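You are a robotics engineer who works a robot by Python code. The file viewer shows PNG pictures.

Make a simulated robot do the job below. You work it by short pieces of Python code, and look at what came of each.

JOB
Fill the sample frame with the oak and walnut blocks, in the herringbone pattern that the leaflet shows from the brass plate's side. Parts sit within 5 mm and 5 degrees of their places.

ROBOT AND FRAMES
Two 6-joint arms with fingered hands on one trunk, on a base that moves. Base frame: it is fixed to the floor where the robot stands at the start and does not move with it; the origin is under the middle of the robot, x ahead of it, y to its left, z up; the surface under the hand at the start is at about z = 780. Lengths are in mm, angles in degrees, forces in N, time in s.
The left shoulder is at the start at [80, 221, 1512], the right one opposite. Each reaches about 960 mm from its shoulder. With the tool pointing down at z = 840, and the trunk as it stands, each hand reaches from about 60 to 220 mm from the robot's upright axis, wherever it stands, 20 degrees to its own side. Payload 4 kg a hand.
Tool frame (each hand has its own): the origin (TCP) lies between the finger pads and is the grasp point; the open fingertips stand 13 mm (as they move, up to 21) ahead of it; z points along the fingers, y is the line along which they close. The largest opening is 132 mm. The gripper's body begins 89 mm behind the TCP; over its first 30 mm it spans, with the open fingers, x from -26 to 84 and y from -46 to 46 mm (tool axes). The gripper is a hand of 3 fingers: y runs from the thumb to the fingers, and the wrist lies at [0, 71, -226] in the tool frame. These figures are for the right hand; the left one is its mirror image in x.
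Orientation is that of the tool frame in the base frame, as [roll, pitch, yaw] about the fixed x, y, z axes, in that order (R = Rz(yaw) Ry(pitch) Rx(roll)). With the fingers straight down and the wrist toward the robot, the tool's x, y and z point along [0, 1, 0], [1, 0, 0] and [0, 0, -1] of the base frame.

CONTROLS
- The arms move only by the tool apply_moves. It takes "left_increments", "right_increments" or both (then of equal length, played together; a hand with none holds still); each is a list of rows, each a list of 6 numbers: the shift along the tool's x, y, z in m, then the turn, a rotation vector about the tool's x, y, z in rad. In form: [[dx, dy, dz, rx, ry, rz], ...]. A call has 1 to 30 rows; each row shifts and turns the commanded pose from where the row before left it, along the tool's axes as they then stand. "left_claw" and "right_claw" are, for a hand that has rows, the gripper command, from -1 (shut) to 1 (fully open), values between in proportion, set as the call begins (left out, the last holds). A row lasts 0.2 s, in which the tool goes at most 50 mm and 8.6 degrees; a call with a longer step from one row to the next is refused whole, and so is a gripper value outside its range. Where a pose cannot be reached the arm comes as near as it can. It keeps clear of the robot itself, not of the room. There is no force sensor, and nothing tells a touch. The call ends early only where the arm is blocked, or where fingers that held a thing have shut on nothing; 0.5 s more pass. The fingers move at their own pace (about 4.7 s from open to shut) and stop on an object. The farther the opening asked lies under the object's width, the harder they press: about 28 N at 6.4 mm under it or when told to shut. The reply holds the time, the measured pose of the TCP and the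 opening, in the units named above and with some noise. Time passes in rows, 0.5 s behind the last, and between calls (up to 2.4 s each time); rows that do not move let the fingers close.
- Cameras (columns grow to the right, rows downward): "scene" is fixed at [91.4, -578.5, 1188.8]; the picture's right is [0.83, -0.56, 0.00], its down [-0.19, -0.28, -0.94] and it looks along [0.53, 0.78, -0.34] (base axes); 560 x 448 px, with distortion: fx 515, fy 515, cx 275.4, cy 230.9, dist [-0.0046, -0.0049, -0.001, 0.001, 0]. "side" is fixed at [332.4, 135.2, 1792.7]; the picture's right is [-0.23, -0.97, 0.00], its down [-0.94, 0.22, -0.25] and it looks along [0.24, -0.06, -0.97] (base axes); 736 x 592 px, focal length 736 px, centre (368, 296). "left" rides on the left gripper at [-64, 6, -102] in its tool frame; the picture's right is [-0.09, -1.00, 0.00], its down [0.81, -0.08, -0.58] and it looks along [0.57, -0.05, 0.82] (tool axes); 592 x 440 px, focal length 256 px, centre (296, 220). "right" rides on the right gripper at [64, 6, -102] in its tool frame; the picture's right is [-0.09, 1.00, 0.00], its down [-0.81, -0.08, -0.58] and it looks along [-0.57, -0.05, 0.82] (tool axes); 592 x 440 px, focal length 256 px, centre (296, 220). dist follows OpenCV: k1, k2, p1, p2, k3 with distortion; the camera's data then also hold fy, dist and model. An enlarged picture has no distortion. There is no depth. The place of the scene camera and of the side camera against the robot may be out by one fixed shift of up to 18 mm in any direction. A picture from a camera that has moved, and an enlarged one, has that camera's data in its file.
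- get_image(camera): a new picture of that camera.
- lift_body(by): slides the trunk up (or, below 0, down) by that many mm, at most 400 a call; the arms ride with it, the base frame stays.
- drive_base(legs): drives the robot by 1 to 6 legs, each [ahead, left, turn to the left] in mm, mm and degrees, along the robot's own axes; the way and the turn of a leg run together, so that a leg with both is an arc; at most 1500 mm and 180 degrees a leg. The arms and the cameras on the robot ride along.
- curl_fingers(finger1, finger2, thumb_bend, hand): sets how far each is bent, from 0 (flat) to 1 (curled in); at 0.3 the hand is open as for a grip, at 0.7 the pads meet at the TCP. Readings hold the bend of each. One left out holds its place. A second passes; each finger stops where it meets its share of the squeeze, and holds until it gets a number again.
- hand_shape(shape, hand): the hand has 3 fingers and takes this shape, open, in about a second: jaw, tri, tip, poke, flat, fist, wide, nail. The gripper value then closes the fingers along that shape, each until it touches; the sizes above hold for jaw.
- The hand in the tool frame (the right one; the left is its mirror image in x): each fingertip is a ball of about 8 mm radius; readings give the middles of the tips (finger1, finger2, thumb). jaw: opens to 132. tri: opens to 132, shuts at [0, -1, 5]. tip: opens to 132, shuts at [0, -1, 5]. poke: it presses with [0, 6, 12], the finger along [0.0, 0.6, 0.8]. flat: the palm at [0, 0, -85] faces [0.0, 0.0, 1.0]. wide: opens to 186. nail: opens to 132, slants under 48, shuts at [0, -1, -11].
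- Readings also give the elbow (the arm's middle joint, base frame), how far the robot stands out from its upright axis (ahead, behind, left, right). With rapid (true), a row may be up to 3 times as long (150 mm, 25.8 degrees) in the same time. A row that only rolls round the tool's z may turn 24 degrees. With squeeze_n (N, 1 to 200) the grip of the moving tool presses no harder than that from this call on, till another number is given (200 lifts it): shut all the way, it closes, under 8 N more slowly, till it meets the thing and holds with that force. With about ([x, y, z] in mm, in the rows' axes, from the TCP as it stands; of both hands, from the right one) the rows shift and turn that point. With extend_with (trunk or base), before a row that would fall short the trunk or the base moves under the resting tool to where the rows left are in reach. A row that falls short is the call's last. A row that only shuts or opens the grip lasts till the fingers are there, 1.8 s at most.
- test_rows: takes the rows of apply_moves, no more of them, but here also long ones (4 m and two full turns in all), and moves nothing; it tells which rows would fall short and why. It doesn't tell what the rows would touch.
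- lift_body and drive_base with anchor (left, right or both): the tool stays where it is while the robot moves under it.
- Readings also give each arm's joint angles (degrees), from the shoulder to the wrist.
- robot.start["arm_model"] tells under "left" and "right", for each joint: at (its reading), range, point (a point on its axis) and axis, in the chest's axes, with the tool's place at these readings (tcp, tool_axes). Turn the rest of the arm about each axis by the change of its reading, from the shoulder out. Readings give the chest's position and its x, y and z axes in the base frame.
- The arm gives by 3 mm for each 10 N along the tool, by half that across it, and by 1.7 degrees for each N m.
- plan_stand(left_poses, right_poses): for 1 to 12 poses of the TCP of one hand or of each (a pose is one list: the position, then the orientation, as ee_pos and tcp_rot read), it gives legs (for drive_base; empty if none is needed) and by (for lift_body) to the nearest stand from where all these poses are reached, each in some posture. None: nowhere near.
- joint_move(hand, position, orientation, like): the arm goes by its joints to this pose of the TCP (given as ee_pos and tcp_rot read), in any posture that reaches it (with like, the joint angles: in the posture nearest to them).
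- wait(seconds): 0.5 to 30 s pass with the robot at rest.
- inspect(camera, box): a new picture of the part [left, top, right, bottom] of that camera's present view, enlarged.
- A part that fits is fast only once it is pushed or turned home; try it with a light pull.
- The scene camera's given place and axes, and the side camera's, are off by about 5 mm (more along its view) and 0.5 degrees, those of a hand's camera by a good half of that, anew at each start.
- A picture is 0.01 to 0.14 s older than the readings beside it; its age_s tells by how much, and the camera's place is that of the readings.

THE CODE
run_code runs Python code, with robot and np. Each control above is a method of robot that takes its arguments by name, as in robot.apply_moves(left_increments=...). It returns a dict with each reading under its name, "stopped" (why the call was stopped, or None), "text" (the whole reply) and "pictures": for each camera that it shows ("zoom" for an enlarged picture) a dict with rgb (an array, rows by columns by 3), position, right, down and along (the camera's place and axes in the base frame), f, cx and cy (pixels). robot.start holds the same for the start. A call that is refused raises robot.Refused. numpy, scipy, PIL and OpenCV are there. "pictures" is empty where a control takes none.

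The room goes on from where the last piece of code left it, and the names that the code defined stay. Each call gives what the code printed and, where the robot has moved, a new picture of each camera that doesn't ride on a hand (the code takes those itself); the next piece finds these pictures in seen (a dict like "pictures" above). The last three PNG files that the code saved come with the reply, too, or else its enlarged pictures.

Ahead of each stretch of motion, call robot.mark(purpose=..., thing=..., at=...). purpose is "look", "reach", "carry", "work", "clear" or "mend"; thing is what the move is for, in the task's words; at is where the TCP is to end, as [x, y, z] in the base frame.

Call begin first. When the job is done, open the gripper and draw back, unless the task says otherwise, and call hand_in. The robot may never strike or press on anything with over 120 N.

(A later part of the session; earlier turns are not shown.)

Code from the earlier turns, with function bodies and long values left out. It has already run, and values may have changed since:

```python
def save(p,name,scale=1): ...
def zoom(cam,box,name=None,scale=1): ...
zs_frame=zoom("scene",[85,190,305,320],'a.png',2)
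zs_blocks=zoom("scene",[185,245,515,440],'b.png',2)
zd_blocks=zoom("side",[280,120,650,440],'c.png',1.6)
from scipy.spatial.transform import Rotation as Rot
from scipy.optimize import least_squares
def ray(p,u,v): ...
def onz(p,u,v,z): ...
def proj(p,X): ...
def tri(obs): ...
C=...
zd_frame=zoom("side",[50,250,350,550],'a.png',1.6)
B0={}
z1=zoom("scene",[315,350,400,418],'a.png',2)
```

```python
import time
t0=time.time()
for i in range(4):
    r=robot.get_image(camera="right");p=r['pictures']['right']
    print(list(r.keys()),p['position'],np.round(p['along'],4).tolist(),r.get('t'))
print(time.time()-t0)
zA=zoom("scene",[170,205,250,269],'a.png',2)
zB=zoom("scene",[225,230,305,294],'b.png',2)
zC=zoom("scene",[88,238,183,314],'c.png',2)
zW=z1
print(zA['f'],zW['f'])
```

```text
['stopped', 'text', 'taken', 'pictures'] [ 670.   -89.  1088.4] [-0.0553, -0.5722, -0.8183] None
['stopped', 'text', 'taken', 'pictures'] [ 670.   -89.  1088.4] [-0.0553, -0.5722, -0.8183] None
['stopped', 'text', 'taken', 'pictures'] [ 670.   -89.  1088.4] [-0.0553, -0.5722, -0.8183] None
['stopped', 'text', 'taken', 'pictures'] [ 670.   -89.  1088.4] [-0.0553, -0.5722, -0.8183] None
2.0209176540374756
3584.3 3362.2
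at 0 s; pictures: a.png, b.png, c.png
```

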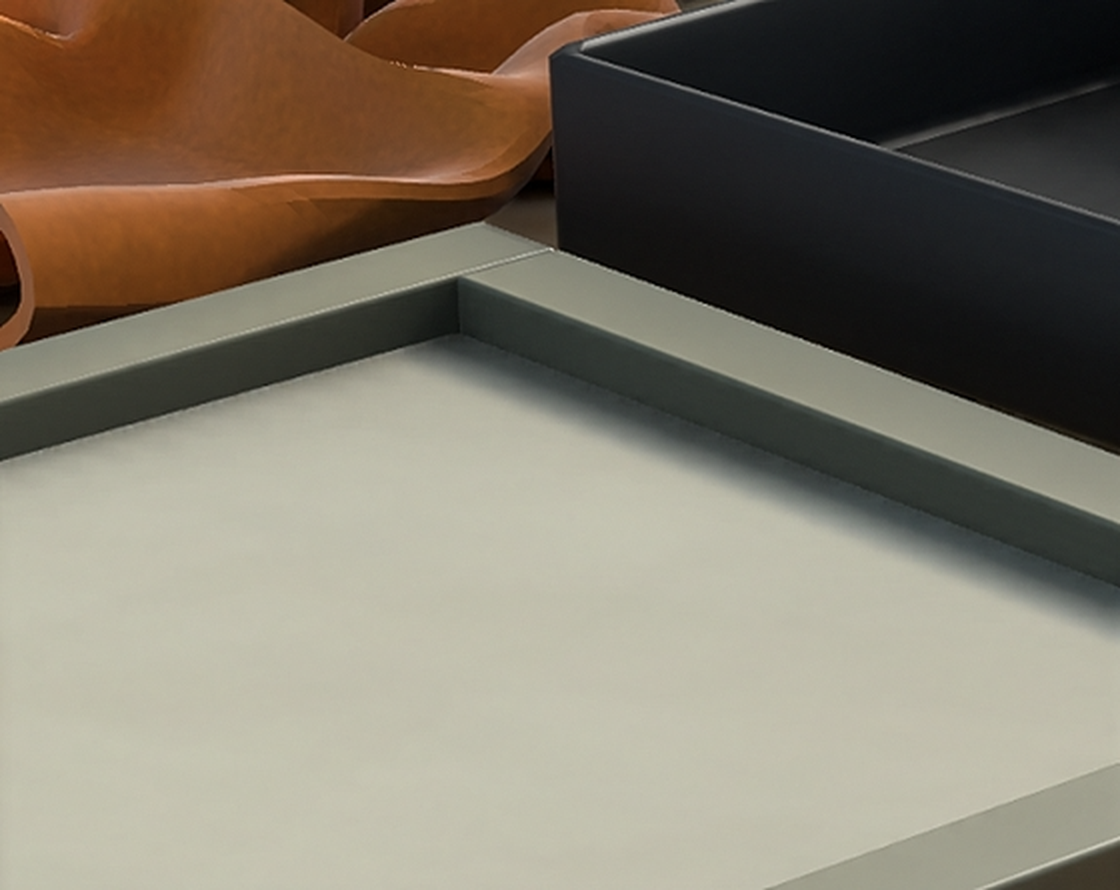

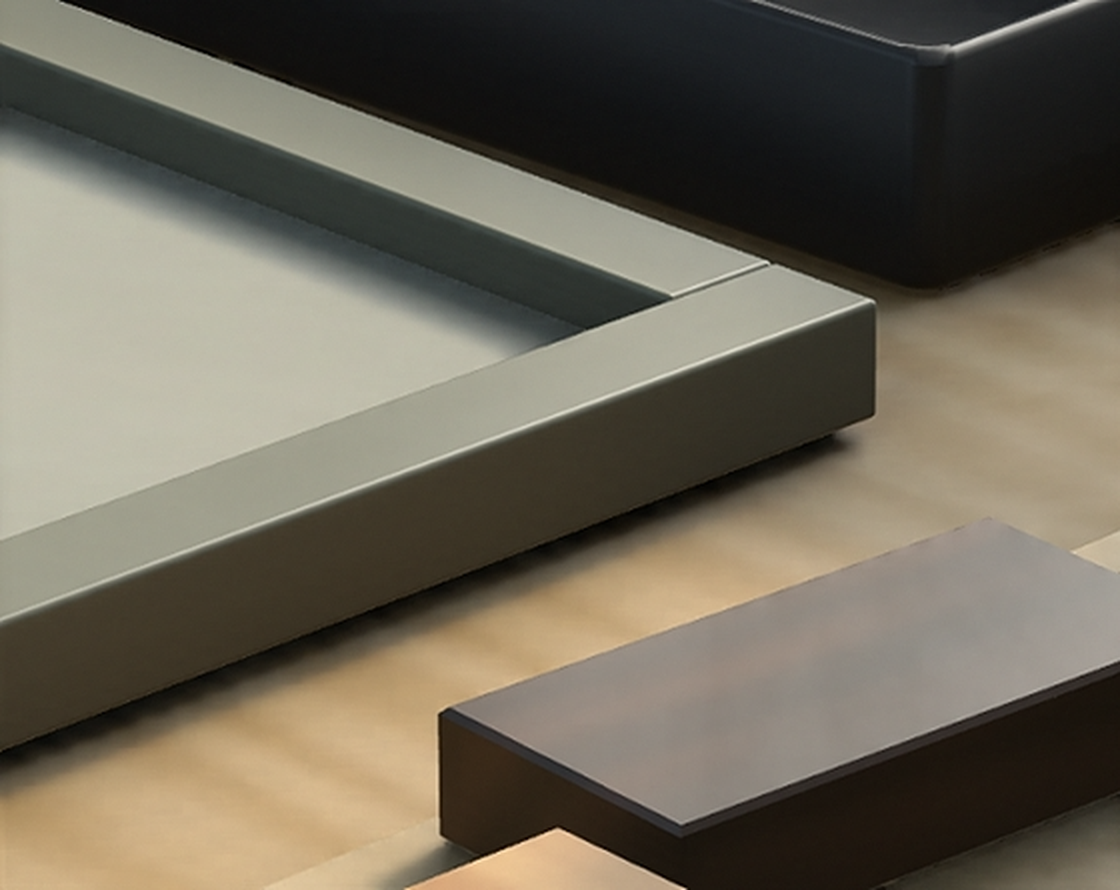

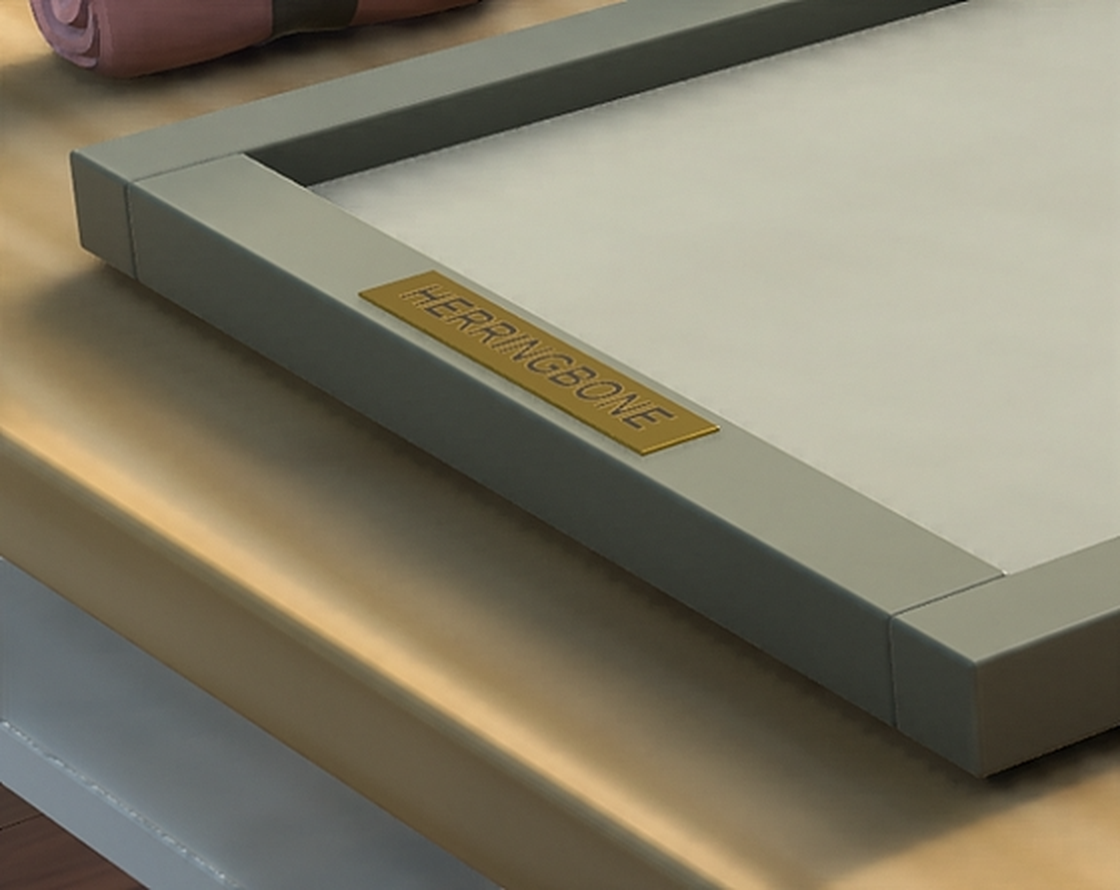

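```python
def vert(p,top,bot,z):
    X=onz(p,top[0]/2,top[1]/2,z);o,d=ray(p,bot[0]/2,bot[1]/2)
    t=((X-o)[:2]@d[:2])/(d[:2]@d[:2]);return z-(o+t*d)[2]
T=np.array([onz(zW,u/2,v/2,800.8) for u,v in [(210,406),(524,219),(900,429),(588,636)]])
print('top',[np.linalg.norm(T[i]-T[(i+1)%4]) for i in range(4)])
for dz in (0.8,1,1.2):
    T2=np.array([onz(zW,u/2,v/2,800.8-dz) for u,v in [(195,415),(588,654),(914,439)]])
    print('side',[np.linalg.norm(T2[i]-T2[(i+1)]) for i in range(2)],T2[[0,2]].mean(0)-T[[0,2]].mean(0))
print('h',vert(zW,(588,654),(581,812),799.8),vert(zW,(195,415),(189,567),799.8),vert(zW,(914,439),(902,592),799.8))
print('rim depth',vert(zA,(459,277),(462,333),790.6),'outer',vert(zB,(875,300),(875,415),792),vert(zC,(975,662),(981,777),792.9))
I=np.array([onz(zA,459/2,277/2,790.6),onz(zB,672/2,298/2,792),onz(zC,1006/2,573/2,792.8),onz(zC,244/2,152/2,791.6)])
print(I,[np.linalg.norm(I[i]-I[(i+1)%4]) for i in range(4)])

AM=robot.start['arm_model']
def fk(hand,q,allpts=False):
    m=AM[hand];R=np.eye(3);t=np.zeros(3);pts=[]
    for i in range(7):
        a=np.array(m['axis'][i]);p=np.array(m['point'][i]);pts.append(R@p+t)
        if np.linalg.norm(a)<.5: continue
        Ri=Rot.from_rotvec(a/np.linalg.norm(a)*np.radians(q[i]-m['at'][i])).as_matrix()
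        t=t+R@(p-Ri@p);R=R@Ri
    P=R@np.array(m['tcp'])+t;Rt=R@np.array(m['tool_axes']).T
    return (P,Rt,pts) if allpts else (P,Rt)
IDX=[0,1,3,4,5,6]
def ik(hand,P,Rt,q0,chest):
    m=AM[hand];lo=np.array(m['range'])[IDX,0];hi=np.array(m['range'])[IDX,1]
    def f(x):
        q=np.zeros(7);q[IDX]=x;p,r=fk(hand,q)
        return np.r_[p+chest-P,200*Rot.from_matrix(r@Rt.T).as_rotvec()]
    s=least_squares(f,np.clip(np.array(q0)[IDX],lo+.01,hi-.01),bounds=(lo,hi),max_nfev=40)
    q=np.zeros(7);q[IDX]=s.x
    return q,np.linalg.norm(s.fun)
def Rdown(phi):
    # tool pointing down, tool y (thumb->fingers) along heading phi
    y=np.array([np.cos(np.radians(phi)),np.sin(np.radians(phi)),0]);z=np.array([0,0,-1.]);return np.stack([np.cross(y,z),y,z],1)
for hand,P in [('left',[500,330,810]),('left',[500,0,810]),('left',[660,-190,810])]:
  for dz in (-150,-300):
    print(hand,P,dz)
    for phi in range(0,360,45):
        q,e=ik(hand,np.array(P),Rdown(phi),[0,30,0,70,0,-80,(phi+180)%360-180],np.array([6,-100,1512+dz]))
        print('  ',phi,q.round(0),round(e,1))
```

```text
top [np.float64(45.46508460911546), np.float64(45.39287718613642), np.float64(45.43942687316429), np.float64(45.465201904731295)]
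side [np.float64(47.170273116607255), np.float64(47.2265076348557)] [-0.26 -0.26 -0.8 ]
side [np.float64(47.19453766039159), np.float64(47.250801105861335)] [-0.06 -0.06 -1.  ]
side [np.float64(47.21880220417582), np.float64(47.275094576866834)] [ 0.14  0.14 -1.2 ]
h 17.138008020438974 17.177917992681387 17.209086457825606
rim depth 10.135308938784078 outer 18.455621798261518 18.63052114466109
[[600.75 474.33 790.6 ]
 [642.66 237.91 792.  ]
 [403.95 196.42 792.8 ]
 [363.07 432.43 791.6 ]] [np.float64(240.11411394132315), np.float64(242.29581702521207), np.float64(239.53252826346787), np.float64(241.343172702698)]
left [500, 330, 810] -150
   0 [  24.   17.    0.   77.  -19. -115.  -34.] 69.4
   45 [  28.   17.    0.   76.   14. -115.   24.] 77.0
   90 [  33.   18.    0.   80.   37. -115.   69.] 11.7
   135 [ 35.  11.   0.  91.  39. -93. 105.] 0.0
   180 [  16.   -1.    0.  102.  -15.  -57. -172.] 100.4
   225 [  23.    3.    0.  100.  -15.  -67. -157.] 0.0
   270 [  18.    9.    0.   93.  -38.  -88. -112.] 0.0
   315 [  19.   18.    0.   81.  -39. -114.  -75.] 0.0
left [500, 330, 810] -300
   0 [  24.    7.    0.  110.  -26. -115.  -44.] 142.4
   45 [  28.    5.    0.  111.   18. -115.   31.] 151.3
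   90 [  34.   15.    0.  106.   45. -115.   87.] 77.5
   135 [  35.   18.    0.  108.   43. -111.  121.] 0.0
   180 [  23.   10.    0.  119.    0.  -88. -172.] 111.4
   225 [  23.   11.    0.  117.  -14.  -91. -163.] 0.0
   270 [  18.   16.    0.  110.  -40. -107. -127.] 0.0
   315 [  19.   16.    0.  105.  -47. -115.  -94.] 60.2
left [500, 0, 810] -150
   0 [ -15.    8.    0.   89.   12. -115.   21.] 84.9
   45 [  -9.   12.    0.   88.   36. -115.   68.] 23.2
   90 [ -7.   6.   0.  97.  40. -96. 104.] 0.0
   135 [-11.  -1.   0. 105.  22. -71. 145.] 0.0
   180 [ -19.   -2.    0.  106.  -13.  -67. -160.] 0.0
   225 [ -25.    4.    0.   99.  -37.  -88. -114.] 0.0
   270 [ -25.   12.    0.   89.  -40. -114.  -78.] 0.0
   315 [ -19.    9.    0.   88.  -21. -115.  -37.] 73.2
left [500, 0, 810] -300
   0 [ -15.   -1.    0.  119.   16. -115.   27.] 155.2
   45 [  -9.    9.    0.  113.   45. -115.   85.] 87.2
   90 [  -7.   14.    0.  113.   44. -114.  120.] 0.0
   135 [-11.   8.   0. 122.  21. -95. 154.] 0.0
   180 [ -19.    7.    0.  123.  -12.  -92. -165.] 0.0
   225 [ -25.   12.    0.  116.  -39. -108. -129.] 0.0
   270 [ -24.   11.    0.  112.  -47. -115.  -96.] 61.0
   315 [ -18.    1.    0.  117.  -27. -115.  -47.] 142.1
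left [660, -190, 810] -150
   0 [-26.  59.   0.  12.  17. -98.  24.] 46.4
   45 [-23.  58.   0.  12.  37. -84.  59.] 23.5
   90 [-23.  46.   0.  34.  40. -68. 101.] 0.0
   135 [-26.  35.   0.  53.  15. -52. 156.] 0.0
   180 [ -31.   37.    0.   51.  -24.  -55. -140.] 0.0
   225 [-34.  53.   0.  20. -42. -70. -87.] 0.0
   270 [-33.  58.   0.  12. -32. -88. -50.] 30.7
   315 [ -30.   59.    0.   12.  -10. -100.  -14.] 49.2
left [660, -190, 810] -300
   0 [ -26.   71.    0.   11.   18. -115.   28.] 13.8
   45 [ -22.   58.    0.   37.   39. -108.   75.] 0.0
   90 [-22.  44.   0.  63.  37. -89. 118.] 0.0
   135 [-26.  38.   0.  75.  13. -74. 162.] 0.0
   180 [ -31.   39.    0.   73.  -20.  -77. -150.] 0.0
   225 [ -34.   47.    0.   58.  -39.  -95. -108.] 0.0
   270 [ -33.   63.    0.   25.  -35. -110.  -63.] 0.0
   315 [ -30.   72.    0.    8.  -11. -115.  -17.] 17.2
at 0 s; pictures: none, as the robot has not moved
```

```python
lib = r'''
import numpy as np, cv2
from PIL import Image
from scipy.spatial.transform import Rotation as Rot
from scipy.optimize import least_squares
from scipy.ndimage import map_coordinates, gaussian_filter1d
CAM={'scene':(560,448,515.,275.4,230.9),'side':(736,592,736.,368,296),'left':(592,440,256.,296,220),'right':(592,440,256.,296,220)}
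def mosaic(cam,s,box=None):
    W,H,f,cx,cy=CAM[cam]
    if box is None: box=[0,0,W,H]
    l,t,r,b=[int(round(x)) for x in box];l=max(l,0);t=max(t,0);r=min(r,W);b=min(b,H)
    tw,th=W/s,H/s
    nx=max(1,int(np.ceil((r-l)/tw-1e-6)));ny=max(1,int(np.ceil((b-t)/th-1e-6)))
    F=f*s;CX=(cx-l)*s;CY=(cy-t)*s;w=int((r-l)*s);h=int((b-t)*s)
    acc=np.zeros((h,w,3),np.float32);wt=np.zeros((h,w),np.float32)
    for i in range(nx):
        for j in range(ny):
            bx=[l+(r-l)*i/nx-3,t+(b-t)*j/ny-3,l+(r-l)*(i+1)/nx+3,t+(b-t)*(j+1)/ny+3]
            bx=[int(max(0,bx[0])),int(max(0,bx[1])),int(min(W,bx[2])),int(min(H,bx[3]))]
            p=robot.inspect(camera=cam,box=bx)['pictures']['zoom']
            k=F/p['f']
            M=np.array([[k,0,CX+k*(0.5-p['cx'])-0.5],[0,k,CY+k*(0.5-p['cy'])-0.5]])
            im=np.asarray(p['rgb']).astype(np.float32);hh,ww=im.shape[:2]
            m=np.minimum.outer(np.minimum(np.arange(hh),np.arange(hh)[::-1]),np.minimum(np.arange(ww),np.arange(ww)[::-1])).astype(np.float32)
            m=np.clip(m-1,1e-3,25)
            m=cv2.warpAffine(m,M,(w,h));acc+=cv2.warpAffine(im,M,(w,h),flags=cv2.INTER_CUBIC,borderMode=cv2.BORDER_REPLICATE)*m[...,None];wt+=m
    out={k:np.array(p[k],float) for k in('position','right','down','along')}
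    out.update(rgb=np.clip(acc/np.maximum(wt,1e-6)[...,None],0,255),f=F,cx=CX,cy=CY,cam=cam)
    return out
def ortho(R):
    u,s,vt=np.linalg.svd(R);return u@vt
def Tm(R,t):
    T=np.eye(4);T[:3,:3]=R;T[:3,3]=t;return T
def T6(x):  # x,y,z, roll,pitch,yaw (deg)
    return Tm(Rot.from_euler('xyz',x[3:6],degrees=True).as_matrix(),x[:3])
def X6(T): return np.r_[T[:3,3],Rot.from_matrix(T[:3,:3]).as_euler('xyz',degrees=True)]
inv=np.linalg.inv
def tf(T,X): return np.asarray(X)@T[:3,:3].T+T[:3,3]
def camT(p): return Tm(ortho(np.stack([p['right'],p['down'],p['along']],1)),p['position'])
def pj(p,Xc): return np.stack([p['cx']+p['f']*Xc[...,0]/Xc[...,2],p['cy']+p['f']*Xc[...,1]/Xc[...,2]],-1)
# geometry: G=[block width, top chamfer, side depth, frame inner half, frame outer half, rim depth]
def block_edges(n,G,c):
    # block frame: origin in the middle of the top face, x along the length. c: camera in that frame
    w,ch,sd=G[:3];a=(w+48*(n-1))/2;b=w/2;E=[]
    cs=[(1,-1),(1,1),(-1,1),(-1,-1)];ns=[(1,0),(0,1),(-1,0),(0,-1)];sv=[]
    for i in range(4):
        s0,s1=cs[i],cs[(i+1)%4];nn=np.array(ns[i]);half=a if i%2==0 else b
        d=c[:2]@nn-half;side=d>0;cham=d+c[2]+ch>0;sv.append(side)
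        E.append((('t',i),True,[s0[0]*(a-ch),s0[1]*(b-ch),0],[s1[0]*(a-ch),s1[1]*(b-ch),0]))
        E.append((('c',i),cham,[s0[0]*a,s0[1]*b,-ch],[s1[0]*a,s1[1]*b,-ch]))
        E.append((('b',i),side,[s0[0]*a,s0[1]*b,-sd],[s1[0]*a,s1[1]*b,-sd]))
    for i in range(4):
        s0=cs[i];E.append((('v',i),sv[i] or sv[i-1],[s0[0]*a,s0[1]*b,-ch],[s0[0]*a,s0[1]*b,-sd]))
    return E
def frame_edges(G,c):
    hi,ho,dp=G[3:6];E=[]
    cs=[(1,-1),(1,1),(-1,1),(-1,-1)];ns=[(1,0),(0,1),(-1,0),(0,-1)]
    for i in range(4):
        s0,s1=np.array(cs[i]),np.array(cs[(i+1)%4]);d=c[:2]@np.array(ns[i])
        E.append((('i',i),True,[*(s0*hi),0],[*(s1*hi),0]))
        E.append((('o',i),True,[*(s0*ho),0],[*(s1*ho),0]))
        E.append((('f',i),d<hi,[*(s0*(hi-G[6])),-dp],[*(s1*(hi-G[6])),-dp]))
    return E
def edges_of(name,G,c): return frame_edges(G,c) if name=='F' else block_edges(int(name[1]),G,c)
def boxes_of(name,G):
    if name=='F':
        hi,ho=G[3]+.5,G[4]-.5
        return [([hi,-ho,-18],[ho,ho,-.3]),([-ho,-ho,-18],[-hi,ho,-.3]),([-ho,hi,-18],[ho,ho,-.3]),([-ho,-ho,-18],[ho,-hi,-.3])]
    a=(G[0]+48*(int(name[1])-1))/2;b=G[0]/2
    return [([-a,-b,-19],[a,b,-1]),([-a+1,-b+1,-19],[a-1,b-1,0])]
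def hit_box(o,X,lo,hi):
    d=X-o;d=np.where(np.abs(d)<1e-9,1e-9,d);t0=(np.array(lo)-o)/d;t1=(np.array(hi)-o)/d
    tn=np.minimum(t0,t1).max(1);tx=np.maximum(t0,t1).min(1)
    return (tn<tx)&(tn<0.999)&(tx>0)
def hit_sph(o,X,S):
    if S is None or len(S)==0: return np.zeros(len(X),bool)
    d=X-o;L=np.linalg.norm(d,axis=1);d=d/L[:,None];v=S[:,:3]-o
    t=np.clip(d@v.T,0,L[:,None]);d2=(v**2).sum(1)[None]-2*t*(d@v.T)+t**2
    return (d2<S[:,3][None]**2).any(1)
def samples(p,Tc,objs,G,names=None,step=8.):
    out=[];o=Tc[:3,3];Ti=inv(Tc);H,W=p['rgb'].shape[:2];IV={k:inv(T) for k,T in objs.items()}
    for name in (names or objs):
        T=objs[name];rows=[];X=[];D=[]
        for ei,(key,vis,A,B) in enumerate(edges_of(name,G,tf(IV[name],o))):
            if not vis: continue
            A=np.array(A,float);B=np.array(B,float);L=np.linalg.norm(B-A);n=max(1,int(round((L-5)/step)))
            for s in (2.5+(L-5)*(np.arange(n)+.5)/n)/L:
                rows.append((ei,key,s));X.append(A+(B-A)*s);D.append((B-A)/L*(L-5)/n/2)
        X=np.array(X);D=np.array(D);ok=np.ones(len(X),bool);U=[]
        for Y in (tf(T,X-D),tf(T,X),tf(T,X+D)):
            Yc=tf(Ti,Y);u=pj(p,Yc);U.append(u)
            ok&=(Yc[:,2]>20)&(u[:,0]>6)&(u[:,0]<W-6)&(u[:,1]>6)&(u[:,1]<H-6)
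            if not ok.any(): break
            for k in objs:
                if k==name and k!='F': continue
                for lo,hi in boxes_of(k,G): ok&=~hit_box(tf(IV[k],o),tf(IV[k],Y),lo,hi)
            ok&=~hit_sph(o,Y,p.get('occ'))
        if not ok.any(): continue
        zc=tf(Ti,tf(T,X))[:,2]
        for i in np.where(ok)[0]:
            out.append(dict(o=name,e=rows[i][0],key=rows[i][1],s=rows[i][2],a=U[0][i],u=U[1][i],b=U[2][i],k=p['f']/zc[i]))
    return out
def profile(p,m,w,sig=1.0):
    t=m['b']-m['a'];L=np.linalg.norm(t);n=np.array([-t[1],t[0]])/max(L,1e-6);m['n']=n
    ds=np.arange(-np.ceil(w+3*sig),np.ceil(w+3*sig)+.01,.5);ss=np.linspace(0,1,int(np.clip(L/1.5,3,24)))
    P=(m['a'][None,None]+ss[:,None,None]*t+ds[None,:,None]*n-.5).astype(np.float32)
    if 'f32' not in p: p['f32']=np.asarray(p['rgb'],np.float32)
    v=cv2.remap(p['f32'],P[...,0],P[...,1],cv2.INTER_LINEAR,borderMode=cv2.BORDER_REPLICATE).mean(0)
    return ds,np.linalg.norm(gaussian_filter1d(v,sig*2,axis=0,order=1,mode='nearest'),axis=1)*2*sig,v
def detect(p,S,wmm,thr=2.5,minpx=1.5):
    out=[]
    for m in S:
        w=max(wmm*m['k'],minpx);ds,g,v=profile(p,m,w,sig=max(.8,w/10))
        pk=np.where((g[1:-1]>g[:-2])&(g[1:-1]>=g[2:])&(g[1:-1]>thr)&(np.abs(ds[1:-1])<=w))[0]+1
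        if len(pk)==0: continue
        i=pk[np.argmax(g[pk]*np.exp(-(ds[pk]/w)**2))]
        near=np.abs(ds-ds[i])<3.5
        if g[near].max()>2.2*g[i]: continue
        d=ds[i]+.25*(g[i-1]-g[i+1])/(g[i-1]-2*g[i]+g[i+1])
        m=dict(m);m['q']=m['u']+d*m['n'];m['d']=d;m['g']=g[i];out.append(m)
    return out
def draw(p,S,name,M=None,maxw=1400,crop=None):
    im=np.ascontiguousarray(np.asarray(p['rgb']).astype(np.uint8));off=np.zeros(2)
    if crop is not None:
        crop=[int(max(c,0)) for c in crop];im=np.ascontiguousarray(im[crop[1]:crop[3],crop[0]:crop[2]]);off=np.array(crop[:2])
    k=min(maxw/im.shape[1],maxw*.8/im.shape[0]);im=cv2.resize(im,None,fx=k,fy=k,interpolation=cv2.INTER_AREA if k<1 else cv2.INTER_CUBIC)
    P=lambda u:tuple(int(x) for x in np.round(((u-off)*k-.5)*16))
    for m in S: cv2.line(im,P(m['u']+(m['a']-m['u'])*.4),P(m['u']+(m['b']-m['u'])*.4),(0,255,255),1,cv2.LINE_AA,4)
    for m in M or []: cv2.circle(im,P(m['q']),20,(255,0,0),-1,cv2.LINE_AA,4)
    Image.fromarray(im).save(name)
def chain(pts,rs,step=5):
    S=[]
    for i in range(len(pts)-1):
        a,b=np.array(pts[i],float),np.array(pts[i+1],float);n=max(2,int(np.linalg.norm(b-a)/step))
        for s in np.linspace(0,1,n): S.append([*(a+(b-a)*s),rs[i]+(rs[i+1]-rs[i])*s])
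    return S
def hand_spheres(r,hand,body=False,T=None,grow=0):
    if T is None: T=T6(np.r_[r[hand+'_ee_pos'],r[hand+'_tcp_rot']])
    S=[]
    for i,t in enumerate(r[hand+'_fingertips']):
        t=np.array(t);e=1.5 if i==2 else 0;sg=-1 if i==2 else 1
        S+=chain([t,t-[0,0,12],t-[0,0,24],t-[0,0,55],[t[0],sg*38,-100]],[10+e,10.5+e,15+e,18+e,18+e])
    if body:
        S+=chain([[0,0,-115],[0,71,-226]],[55,65],15)
        sx=64 if hand=='right' else -64
        S+=chain([[0,0,-125],[sx*1.15,6,-115]],[25,30],10)
    S=np.array(S);S[:,:3]=tf(T,S[:,:3])
    if body:
        ch=np.array(r['chest position']);sh=ch+np.array(r['chest axes']).T@np.array([74,221 if hand=='left' else -221,0])
        S=np.r_[S,np.array(chain([tf(T,[0,71,-226]),r[hand+'_elbow'],sh],[60,85,85],20))]
    S[:,3]+=grow
    return S
def set_occ(p,r):
    c=p['cam']
    p['occ']=np.r_[hand_spheres(r,'left',c!='left',grow=0 if c=='left' else 2),hand_spheres(r,'right',c!='right',grow=0 if c=='right' else 2)];p['r']={k:v for k,v in r.items() if k!='pictures'}
    return p
'''
open('lib.py','w').write(lib);exec(lib)
t0=time.time()
R0=robot.start
V0=[set_occ(mosaic('scene',4,[85,210,505,420]),R0),set_occ(mosaic('side',4,[55,150,620,545]),R0),set_occ(mosaic('right',3,[0,0,400,220]),R0),set_occ(mosaic('left',3,[390,0,592,440]),R0)]
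print(time.time()-t0)
G=np.array([47.2,1.0,18.2,120.7,141.7,10.,0.3])
OB={}
for k,P in B0.items():
    a=np.degrees(np.arctan2(*(P[1]-P[0]+P[2]-P[3])[[1,0]]))
    if k in('W2a','W2b','W3b'): a+=90
    OB[k]=np.r_[P.mean(0)[:2],799.7,0,0,a]
OB['F']=np.array([503.1,335.4,791.8,0,0,9.95])
objs={k:T6(v) for k,v in OB.items()}
for p,n in zip(V0[1:],'abc'):
    draw(p,samples(p,camT(p),objs,G),n+'.png',maxw=1200)
```

```text
26.628294229507446
at 0 s; pictures: a.png, b.png, c.png
```

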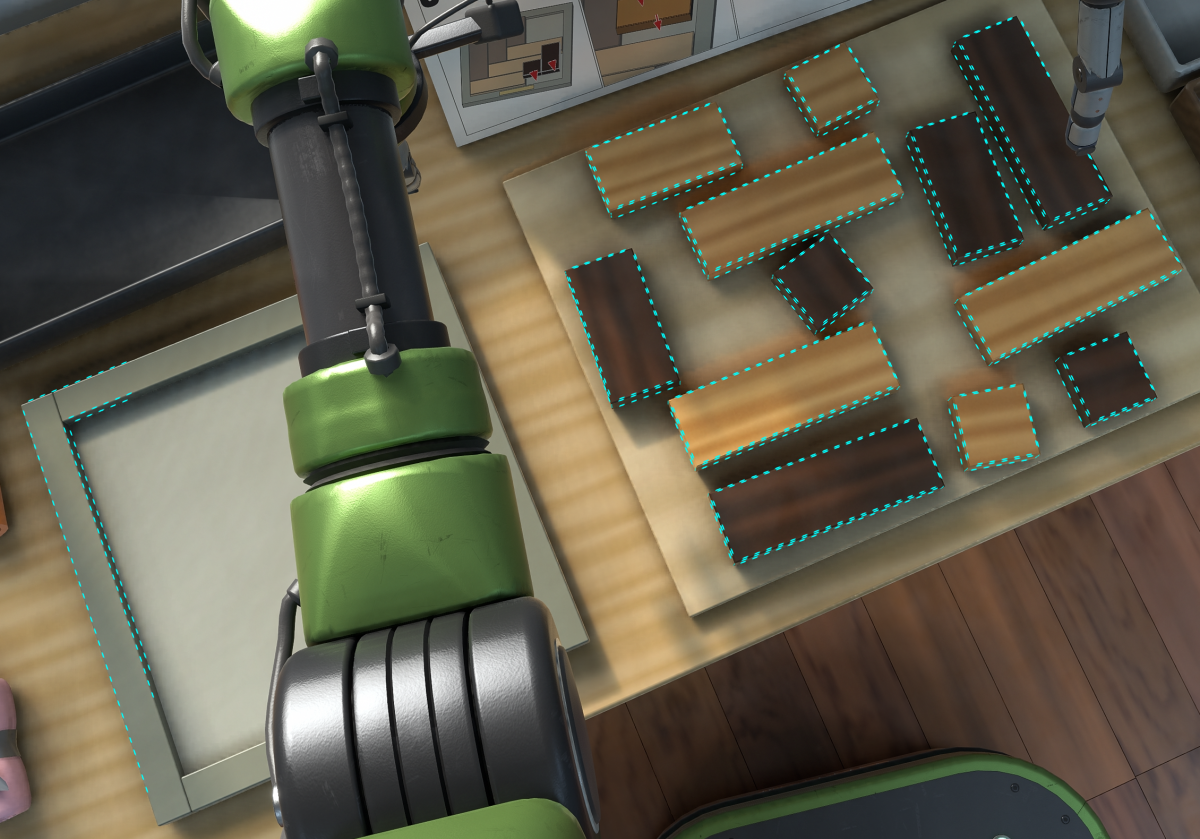

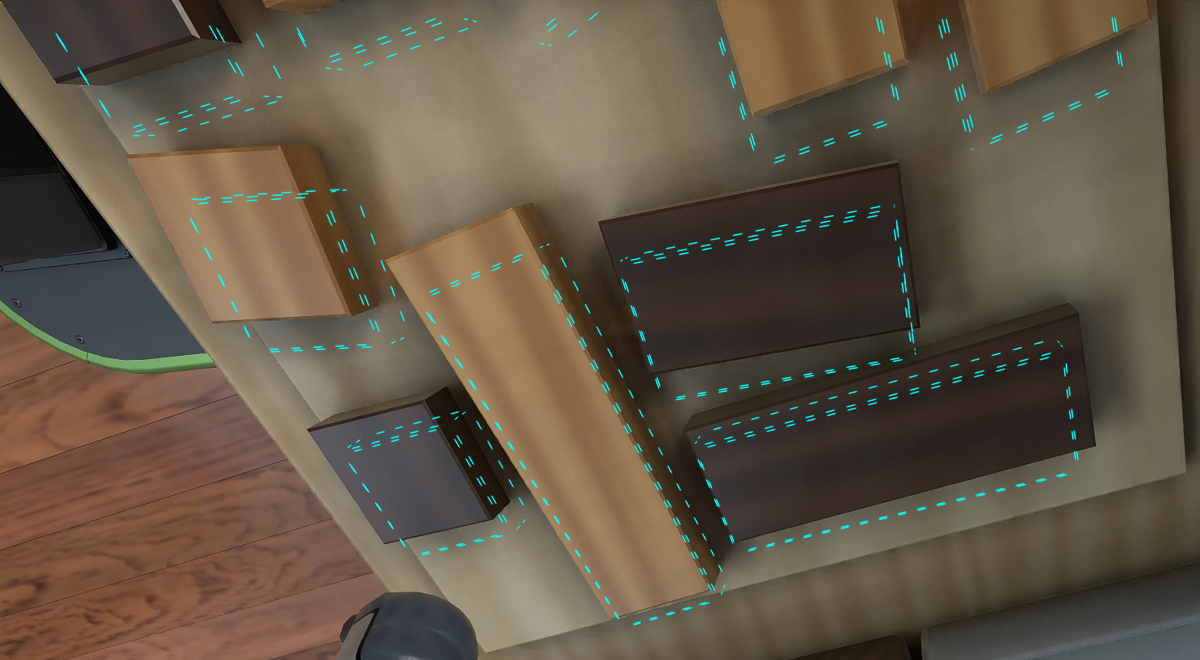

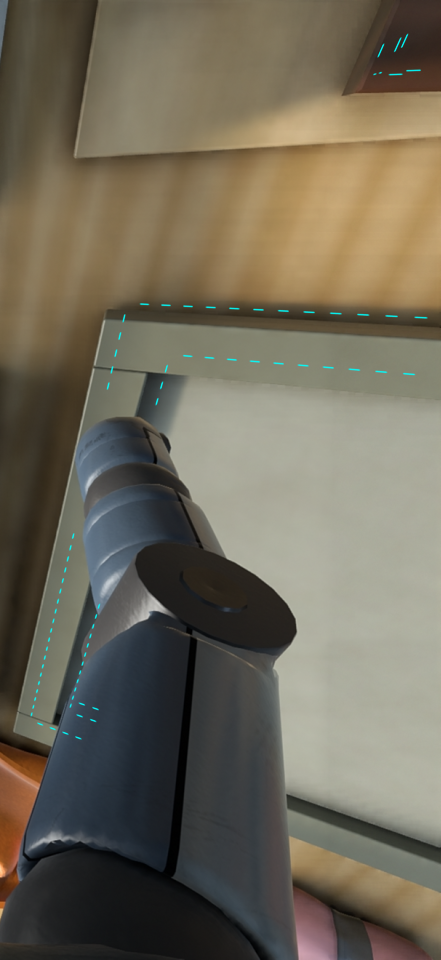

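```python
lib2=r'''
def viewT(p,P):
    T=camT(p) if 'T0' not in p else p['T0'];p['T0']=T
    if p['cam'] in('scene','side'): T=Tm(np.eye(3),P['shift'])@T
    T=T@T6(P['cam_'+p['cam']])
    if p.get('id') in P: T=T@T6(P[p['id']])
    return T
def pack(M):
    D={}
    for m in M: D.setdefault(m['o'],[]).append(m)
    return {k:{f:np.array([m[f] for m in v]) for f in('e','s','q','n','k','g')} for k,v in D.items()}
def resid(p,Tc,objs,G,D):
    Ti=inv(Tc);out=[]
    for k,d in D.items():
        E=edges_of(k,G,np.zeros(3));A=np.array([e[2] for e in E],float)[d['e']];B=np.array([e[3] for e in E],float)[d['e']]
        u=pj(p,tf(Ti@objs[k],A+(B-A)*d['s'][:,None]))
        out.append(((u-d['q'])*d['n']).sum(1)/d['k'])
    return np.concatenate(out) if out else np.zeros(0)
def bundle(views,P,free,objf,sched=(3,2,1.2,.7,.5),step=8.,verbose=True,camf=viewT,keep=None):
    # free: {name:(mean,sigma array; 0 = fixed)}
    P={k:np.array(v,float) for k,v in P.items()}
    idx=[(k,np.where(np.array(s)>0)[0]) for k,(m,s) in free.items()]
    mu=np.concatenate([np.array(free[k][0],float)[i] for k,i in idx]);sg=np.concatenate([np.array(free[k][1],float)[i] for k,i in idx])
    def put(x):
        j=0
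        for k,i in idx: P[k][i]=x[j:j+len(i)];j+=len(i)
    x=np.concatenate([P[k][i] for k,i in idx])
    for w in sched:
        Ms=[]
        for p in views:
            S=samples(p,camf(p,P),objf(p,P),P['G'],p.get('names'),step)
            if keep: S=[m for m in S if keep(p,m)]
            Ms.append(detect(p,S,w))
        Ds=[pack(M) for M in Ms];c=max(w*.25,.15)
        def f(x):
            put(x);r=np.concatenate([resid(p,camf(p,P),objf(p,P),P['G'],D) for p,D in zip(views,Ds)])
            r=np.sign(r)*c*np.sqrt(np.log1p((r/c)**2))/max(.35,c)
            return np.r_[r,(x-mu)/sg]
        s=least_squares(f,x,max_nfev=12,x_scale='jac',ftol=1e-4);x=s.x;put(x)
    sd=np.sqrt(np.diag(np.linalg.inv(s.jac.T@s.jac)));SD={};j=0
    for k,i in idx: SD[k]=sd[j:j+len(i)];j+=len(i)
    for p,D,M in zip(views,Ds,Ms):
        p['M']=M
        if verbose:
            r=resid(p,camf(p,P),objf(p,P),P['G'],D);n=len(samples(p,camf(p,P),objf(p,P),P['G'],p.get('names'),step))
            print(p['cam'],p.get('id',''),len(r),'of',n,'med|r| %.3f'%(np.median(np.abs(r)) if len(r) else -1))
    return P,SD
def show(p,P,objf,name,camf=viewT,**kw): draw(p,samples(p,camf(p,P),objf(p,P),P['G']),name,p.get('M'),**kw)
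'''
open('lib2.py','w').write(lib2);exec(lib2)
def corner(k,sx,sy): return tf(objs[k],[sx*(47.2+48*(int(k[1])-1))/2,sy*23.6,-1])
pts=[(V0[2],corner('W2b',-1,1),(599,221)),(V0[2],corner('W2b',1,1),(899,163)),(V0[2],corner('W2b',1,-1),(919,327)),(V0[2],corner('W3b',1,-1),(1096,446)),(V0[2],corner('O3c',-1,-1),(386,259)),(V0[2],corner('O3c',1,-1),(613,618)),(V0[2],corner('O1b',-1,-1),(127,155)),(V0[2],corner('W1b',-1,-1),(308,429)),
 (V0[3],tf(objs['F'],[141.7,-141.7,0]),np.array((105,320))*1320/960),(V0[3],tf(objs['F'],[141.7,141.7,0]),np.array((14,734))*1320/960)]
s=least_squares(lambda x:np.concatenate([proj(p,X+x)-np.array(u) for p,X,u in pts]),np.zeros(3));print(s.x,s.fun)
P={'shift':s.x,'G':G,'ztop':np.array([799.7+s.x[2]])}
for c in CAM: P['cam_'+c]=np.zeros(6)
for k,v in OB.items(): P[k]=v+np.r_[s.x,0,0,0]
BL=list(B0)
def objf0(p,P):
    o={k:T6(np.r_[P[k][:2],P['ztop'],0,0,P[k][5]]) for k in BL};o['F']=T6(P['F']);return o
free={'shift':(np.zeros(3),[12]*3),'ztop':(P['ztop'],[10]),'F':(P['F'],[10,10,10,0,0,3])}
for k in BL: free[k]=(P[k],[10,10,0,0,0,3])
for c in CAM: free['cam_'+c]=(np.zeros(6),[3,3,5,.35,.35,.35] if c in('scene','side') else [1.7,1.7,2.5,.2,.2,.2])
t0=time.time()
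P,SD=bundle(V0,P,free,objf0,sched=(4,3,2,1.2),step=12)
free['G']=(G,[.3,.3,1,1,1,1,.5])
P,SD=bundle(V0,P,free,objf0,sched=(1,.7,.6),step=8)
print(time.time()-t0)
for k in P: print(k,P[k],SD.get(k))
show(V0[0],P,objf0,'a.png');show(V0[2],P,objf0,'b.png');show(V0[3],P,objf0,'c.png')
```

```text
[ 2.41 12.43 11.39] [ 3.27  3.08 -0.2   1.05  2.06  0.09 -2.31  4.65  3.88  2.46  0.31 -0.58  8.53  0.61  4.26 -0.14  4.65 22.67  5.52 10.94]
scene  697 of 758 med|r| 0.075
side  729 of 803 med|r| 0.093
right  312 of 318 med|r| 0.082
left  11 of 56 med|r| 0.142
scene  1049 of 1138 med|r| 0.047
side  894 of 1166 med|r| 0.038
right  430 of 468 med|r| 0.031
left  14 of 88 med|r| 0.143
9.500444173812866
shift [1.79 7.44 9.53] [2.69 2.97 3.06]
G [ 47.45   0.99  18.12 120.47 141.81   9.79   0.63] [0.05 0.02 0.06 0.12 0.12 0.1  0.1 ]
ztop [813.1] [1.69]
cam_scene [-0.1   0.51  4.21  0.39 -0.11  0.02] [2.28 2.46 2.77 0.02 0.11 0.04]
cam_side [ 0.72 -0.05 -4.52  0.07 -0.3   0.  ] [2.47 2.29 2.7  0.07 0.07 0.11]
cam_left [-0.4  -0.21  0.69 -0.01 -0.03 -0.03] [1.4  1.49 2.14 0.15 0.18 0.16]
cam_right [-0.75  0.01  0.52 -0.14  0.22  0.21] [1.25 1.5  1.61 0.08 0.08 0.1 ]
W3a [448.09  14.83 811.09   0.     0.   -83.02] [1.24 1.49 0.13]
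O3a [514.87  25.61 811.09   0.     0.   -81.29] [1.23 1.46 0.13]
W2a [583.3  118.9  811.09   0.     0.     6.44] [1.25 1.45 0.17]
O3b [640.55 -10.65 811.09   0.     0.   -79.44] [1.23 1.45 0.13]
O2 [691.72  65.86 811.09   0.     0.   -81.74] [1.23 1.46 0.17]
O1a [715.61 -57.28 811.09   0.     0.   -75.15] [1.24 1.46 0.22]
W1a [582.85 -17.15 811.09   0.     0.   -66.28] [1.23 1.45 0.25]
W2b [ 626.18 -127.56  811.09    0.      0.      4.05] [1.25 1.44 0.14]
W3b [ 662.13 -184.51  811.09    0.      0.     10.54] [1.28 1.45 0.12]
O3c [ 544.36 -176.3   811.09    0.      0.    -77.31] [1.28 1.45 0.12]
W1b [ 478.29 -181.9   811.09    0.      0.    -82.44] [1.29 1.47 0.18]
O1b [ 464.05 -101.81  811.09    0.      0.    -92.57] [1.25 1.48 0.18]
F [505.79 347.89 806.64   0.     0.    10.08] [1.41 1.49 1.7  0.12]
at 0 s; pictures: a.png, b.png, c.png
```

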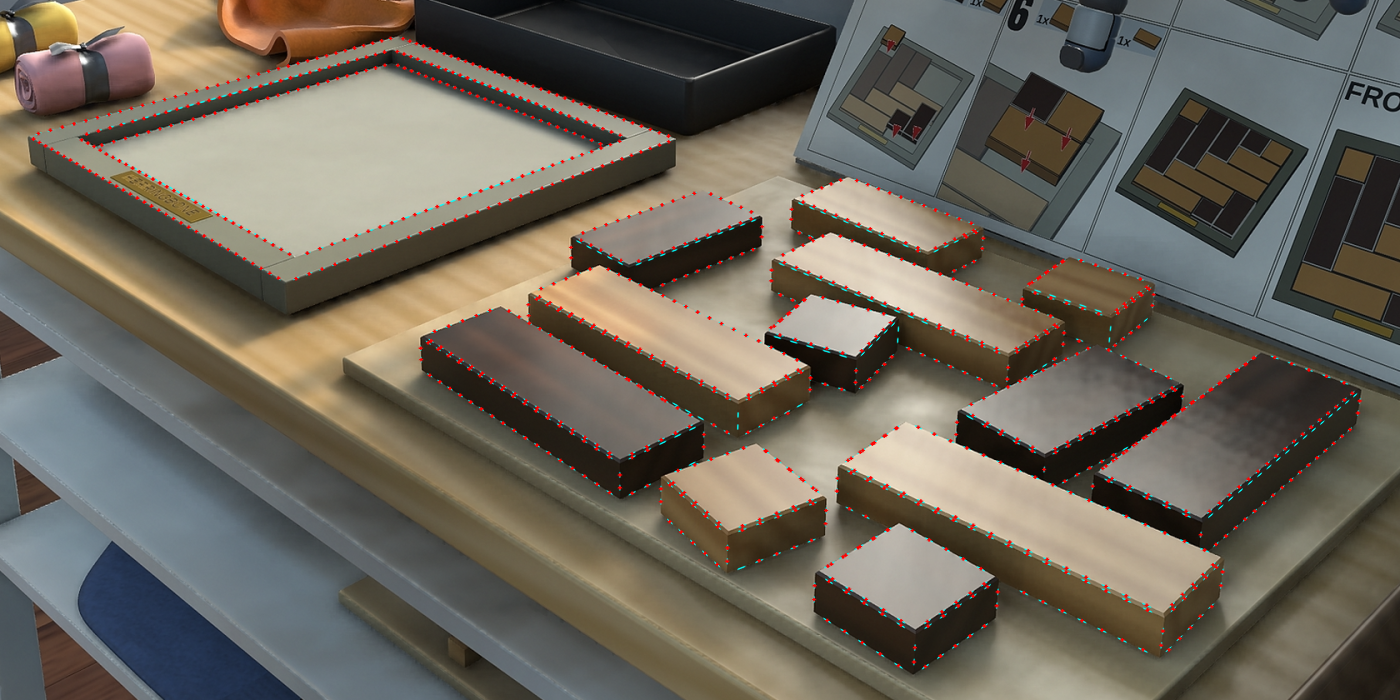

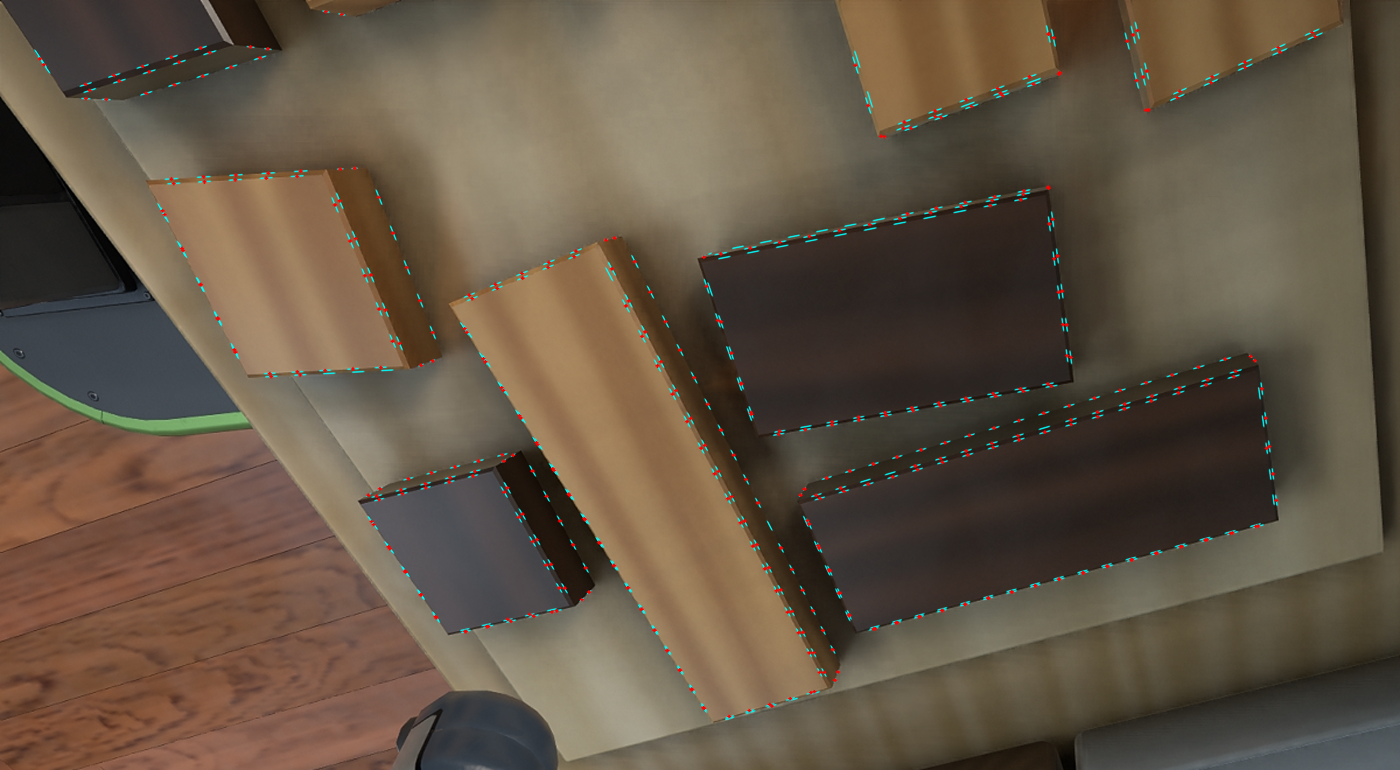

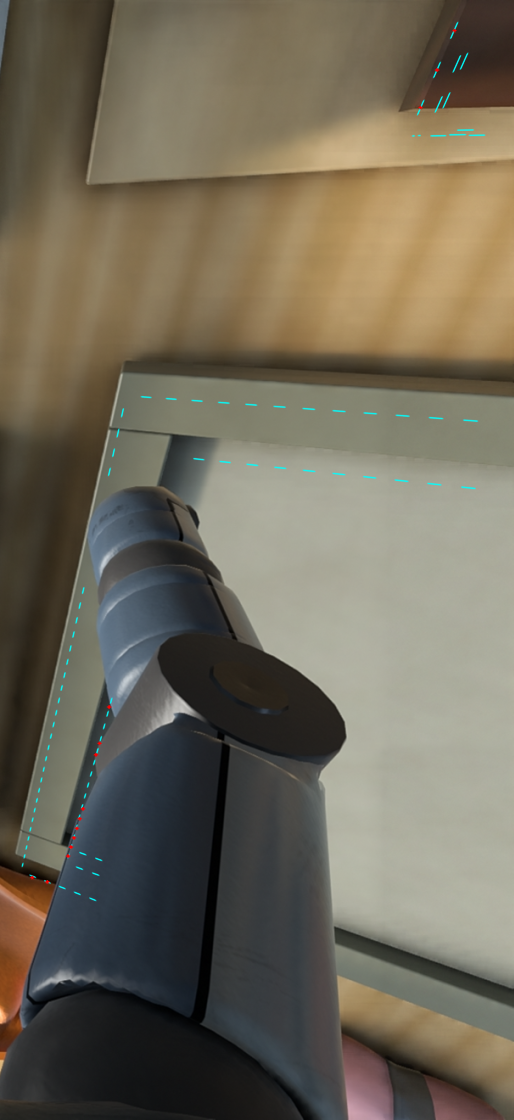

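```python
o=objf0(None,P)
pl=V0[3];kk=1320/1120
pts=[(tf(o['F'],[141.8,-141.8,0]),(122,373)),(tf(o['F'],[141.8,141.8,0]),(16,854)),(tf(o['F'],[120.3,-120.3,0]),(171,435)),(tf(o['W2a'],[47.7,23.7,-18.1]),(399,110))]
s=least_squares(lambda x:np.r_[np.concatenate([pj(pl,tf(inv(camT(pl)@T6(x)),X))-np.array(u)*kk for X,u in pts]),x/np.array([3,3,3,.3,.3,.3])],np.zeros(6));print(s.x,s.fun)
P['cam_left']=s.x
P,SD=bundle(V0,P,free,objf0,sched=(2,1,.7,.6),step=8)
for k in ['shift','G','ztop','cam_scene','cam_side','cam_left','cam_right','F']: print(k,P[k],SD.get(k))
TIPS={'right':np.array([[12,74,5],[-12,74,5],[0,-75,4.]]),'left':np.array([[-12,74,5],[12,74,5],[0,-75,4.]])}
def toolT(r,h): return T6(np.r_[r[h+'_ee_pos'],r[h+'_tcp_rot']])
for h,p in (('right',V0[2]),('left',V0[3])): print(h,(inv(toolT(R0,h))@camT(p)).round(4).tolist())
tipv=[];tiles=[]
for ci,h,i in [(0,'right',0),(0,'right',1),(0,'right',2),(0,'left',0),(0,'left',1),(0,'left',2),(1,'right',2),(2,'right',0),(2,'right',2),(3,'left',0),(3,'left',2),(3,'left',1)]:
    v=V0[ci];cam=v['cam'];W,H,f,cx,cy=CAM[cam];X=tf(toolT(R0,h),TIPS[h][i]);Xc=tf(inv(viewT(v,P)),X)
    u=pj(dict(f=f,cx=cx,cy=cy),Xc);rr=max(f*22/Xc[2],30)
    p=zoom(cam,[int(u[0]-rr*1.25),int(u[1]-rr),int(u[0]+rr*1.25),int(u[1]+rr)]);p['cam']=cam;p['h']=h;p['i']=i;tipv.append(p)
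    u=pj(p,Xc);k=p['f']/Xc[2];sc=150/(20*k);M=np.array([[sc,0,150-sc*(u[0]-.5)],[0,sc,150-sc*(u[1]-.5)]])
    t=cv2.warpAffine(np.clip(np.asarray(p['rgb'])*1.6,0,255).astype(np.uint8),M,(300,300),flags=cv2.INTER_CUBIC);cv2.circle(t,(150,150),int(7.5*(9 if i==2 else 8)),(0,255,255),1);cv2.putText(t,f'{cam} {h} {i}',(5,15),0,.5,(255,255,0));tiles.append(t)
Image.fromarray(np.vstack([np.hstack(tiles[i:i+4]) for i in (0,4,8)])).save('a.png')
show(V0[3],P,objf0,'b.png',maxw=1000)
```

```text
[-0.09  7.6  -0.71 -0.24  0.19 -0.03] [-1.86  0.36  0.3  -0.14  1.23 -0.19  0.35  0.14 -0.03  2.53 -0.24 -0.79  0.64 -0.1 ]
scene  1045 of 1138 med|r| 0.048
side  910 of 1173 med|r| 0.040
right  431 of 468 med|r| 0.030
left  83 of 87 med|r| 0.062
shift [3.15 6.14 6.88] [2.67 2.9  2.97]
G [ 47.44   0.99  18.11 120.47 141.77   9.79   0.65] [0.05 0.02 0.06 0.11 0.12 0.1  0.1 ]
ztop [810.43] [1.53]
cam_scene [-0.86  0.81  3.58  0.39  0.03  0.08] [2.28 2.46 2.76 0.02 0.11 0.04]
cam_side [ 0.77 -0.96 -3.99  0.06 -0.23  0.14] [2.46 2.28 2.7  0.07 0.06 0.11]
cam_left [ 0.54  3.31  0.6  -0.2   0.09 -0.04] [1.27 1.3  1.42 0.11 0.16 0.13]
cam_right [ 0.82  0.71  4.29 -0.16  0.15  0.33] [1.19 1.29 1.49 0.08 0.08 0.1 ]
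F [508.22 345.11 804.06   0.     0.     9.91] [1.35 1.27 1.55 0.11]
right [[-0.094, -0.8148, -0.5721, 65.5912], [0.9956, -0.0763, -0.0549, 4.9368], [0.0011, -0.5747, 0.8184, -101.8088], [0.0, 0.0, 0.0, 1.0]]
left [[-0.0919, 0.8164, 0.5701, -62.9386], [-0.9958, -0.0743, -0.0541, 3.989], [-0.0018, -0.5726, 0.8198, -103.2831], [0.0, 0.0, 0.0, 1.0]]
at 0 s; pictures: a.png, b.png
```

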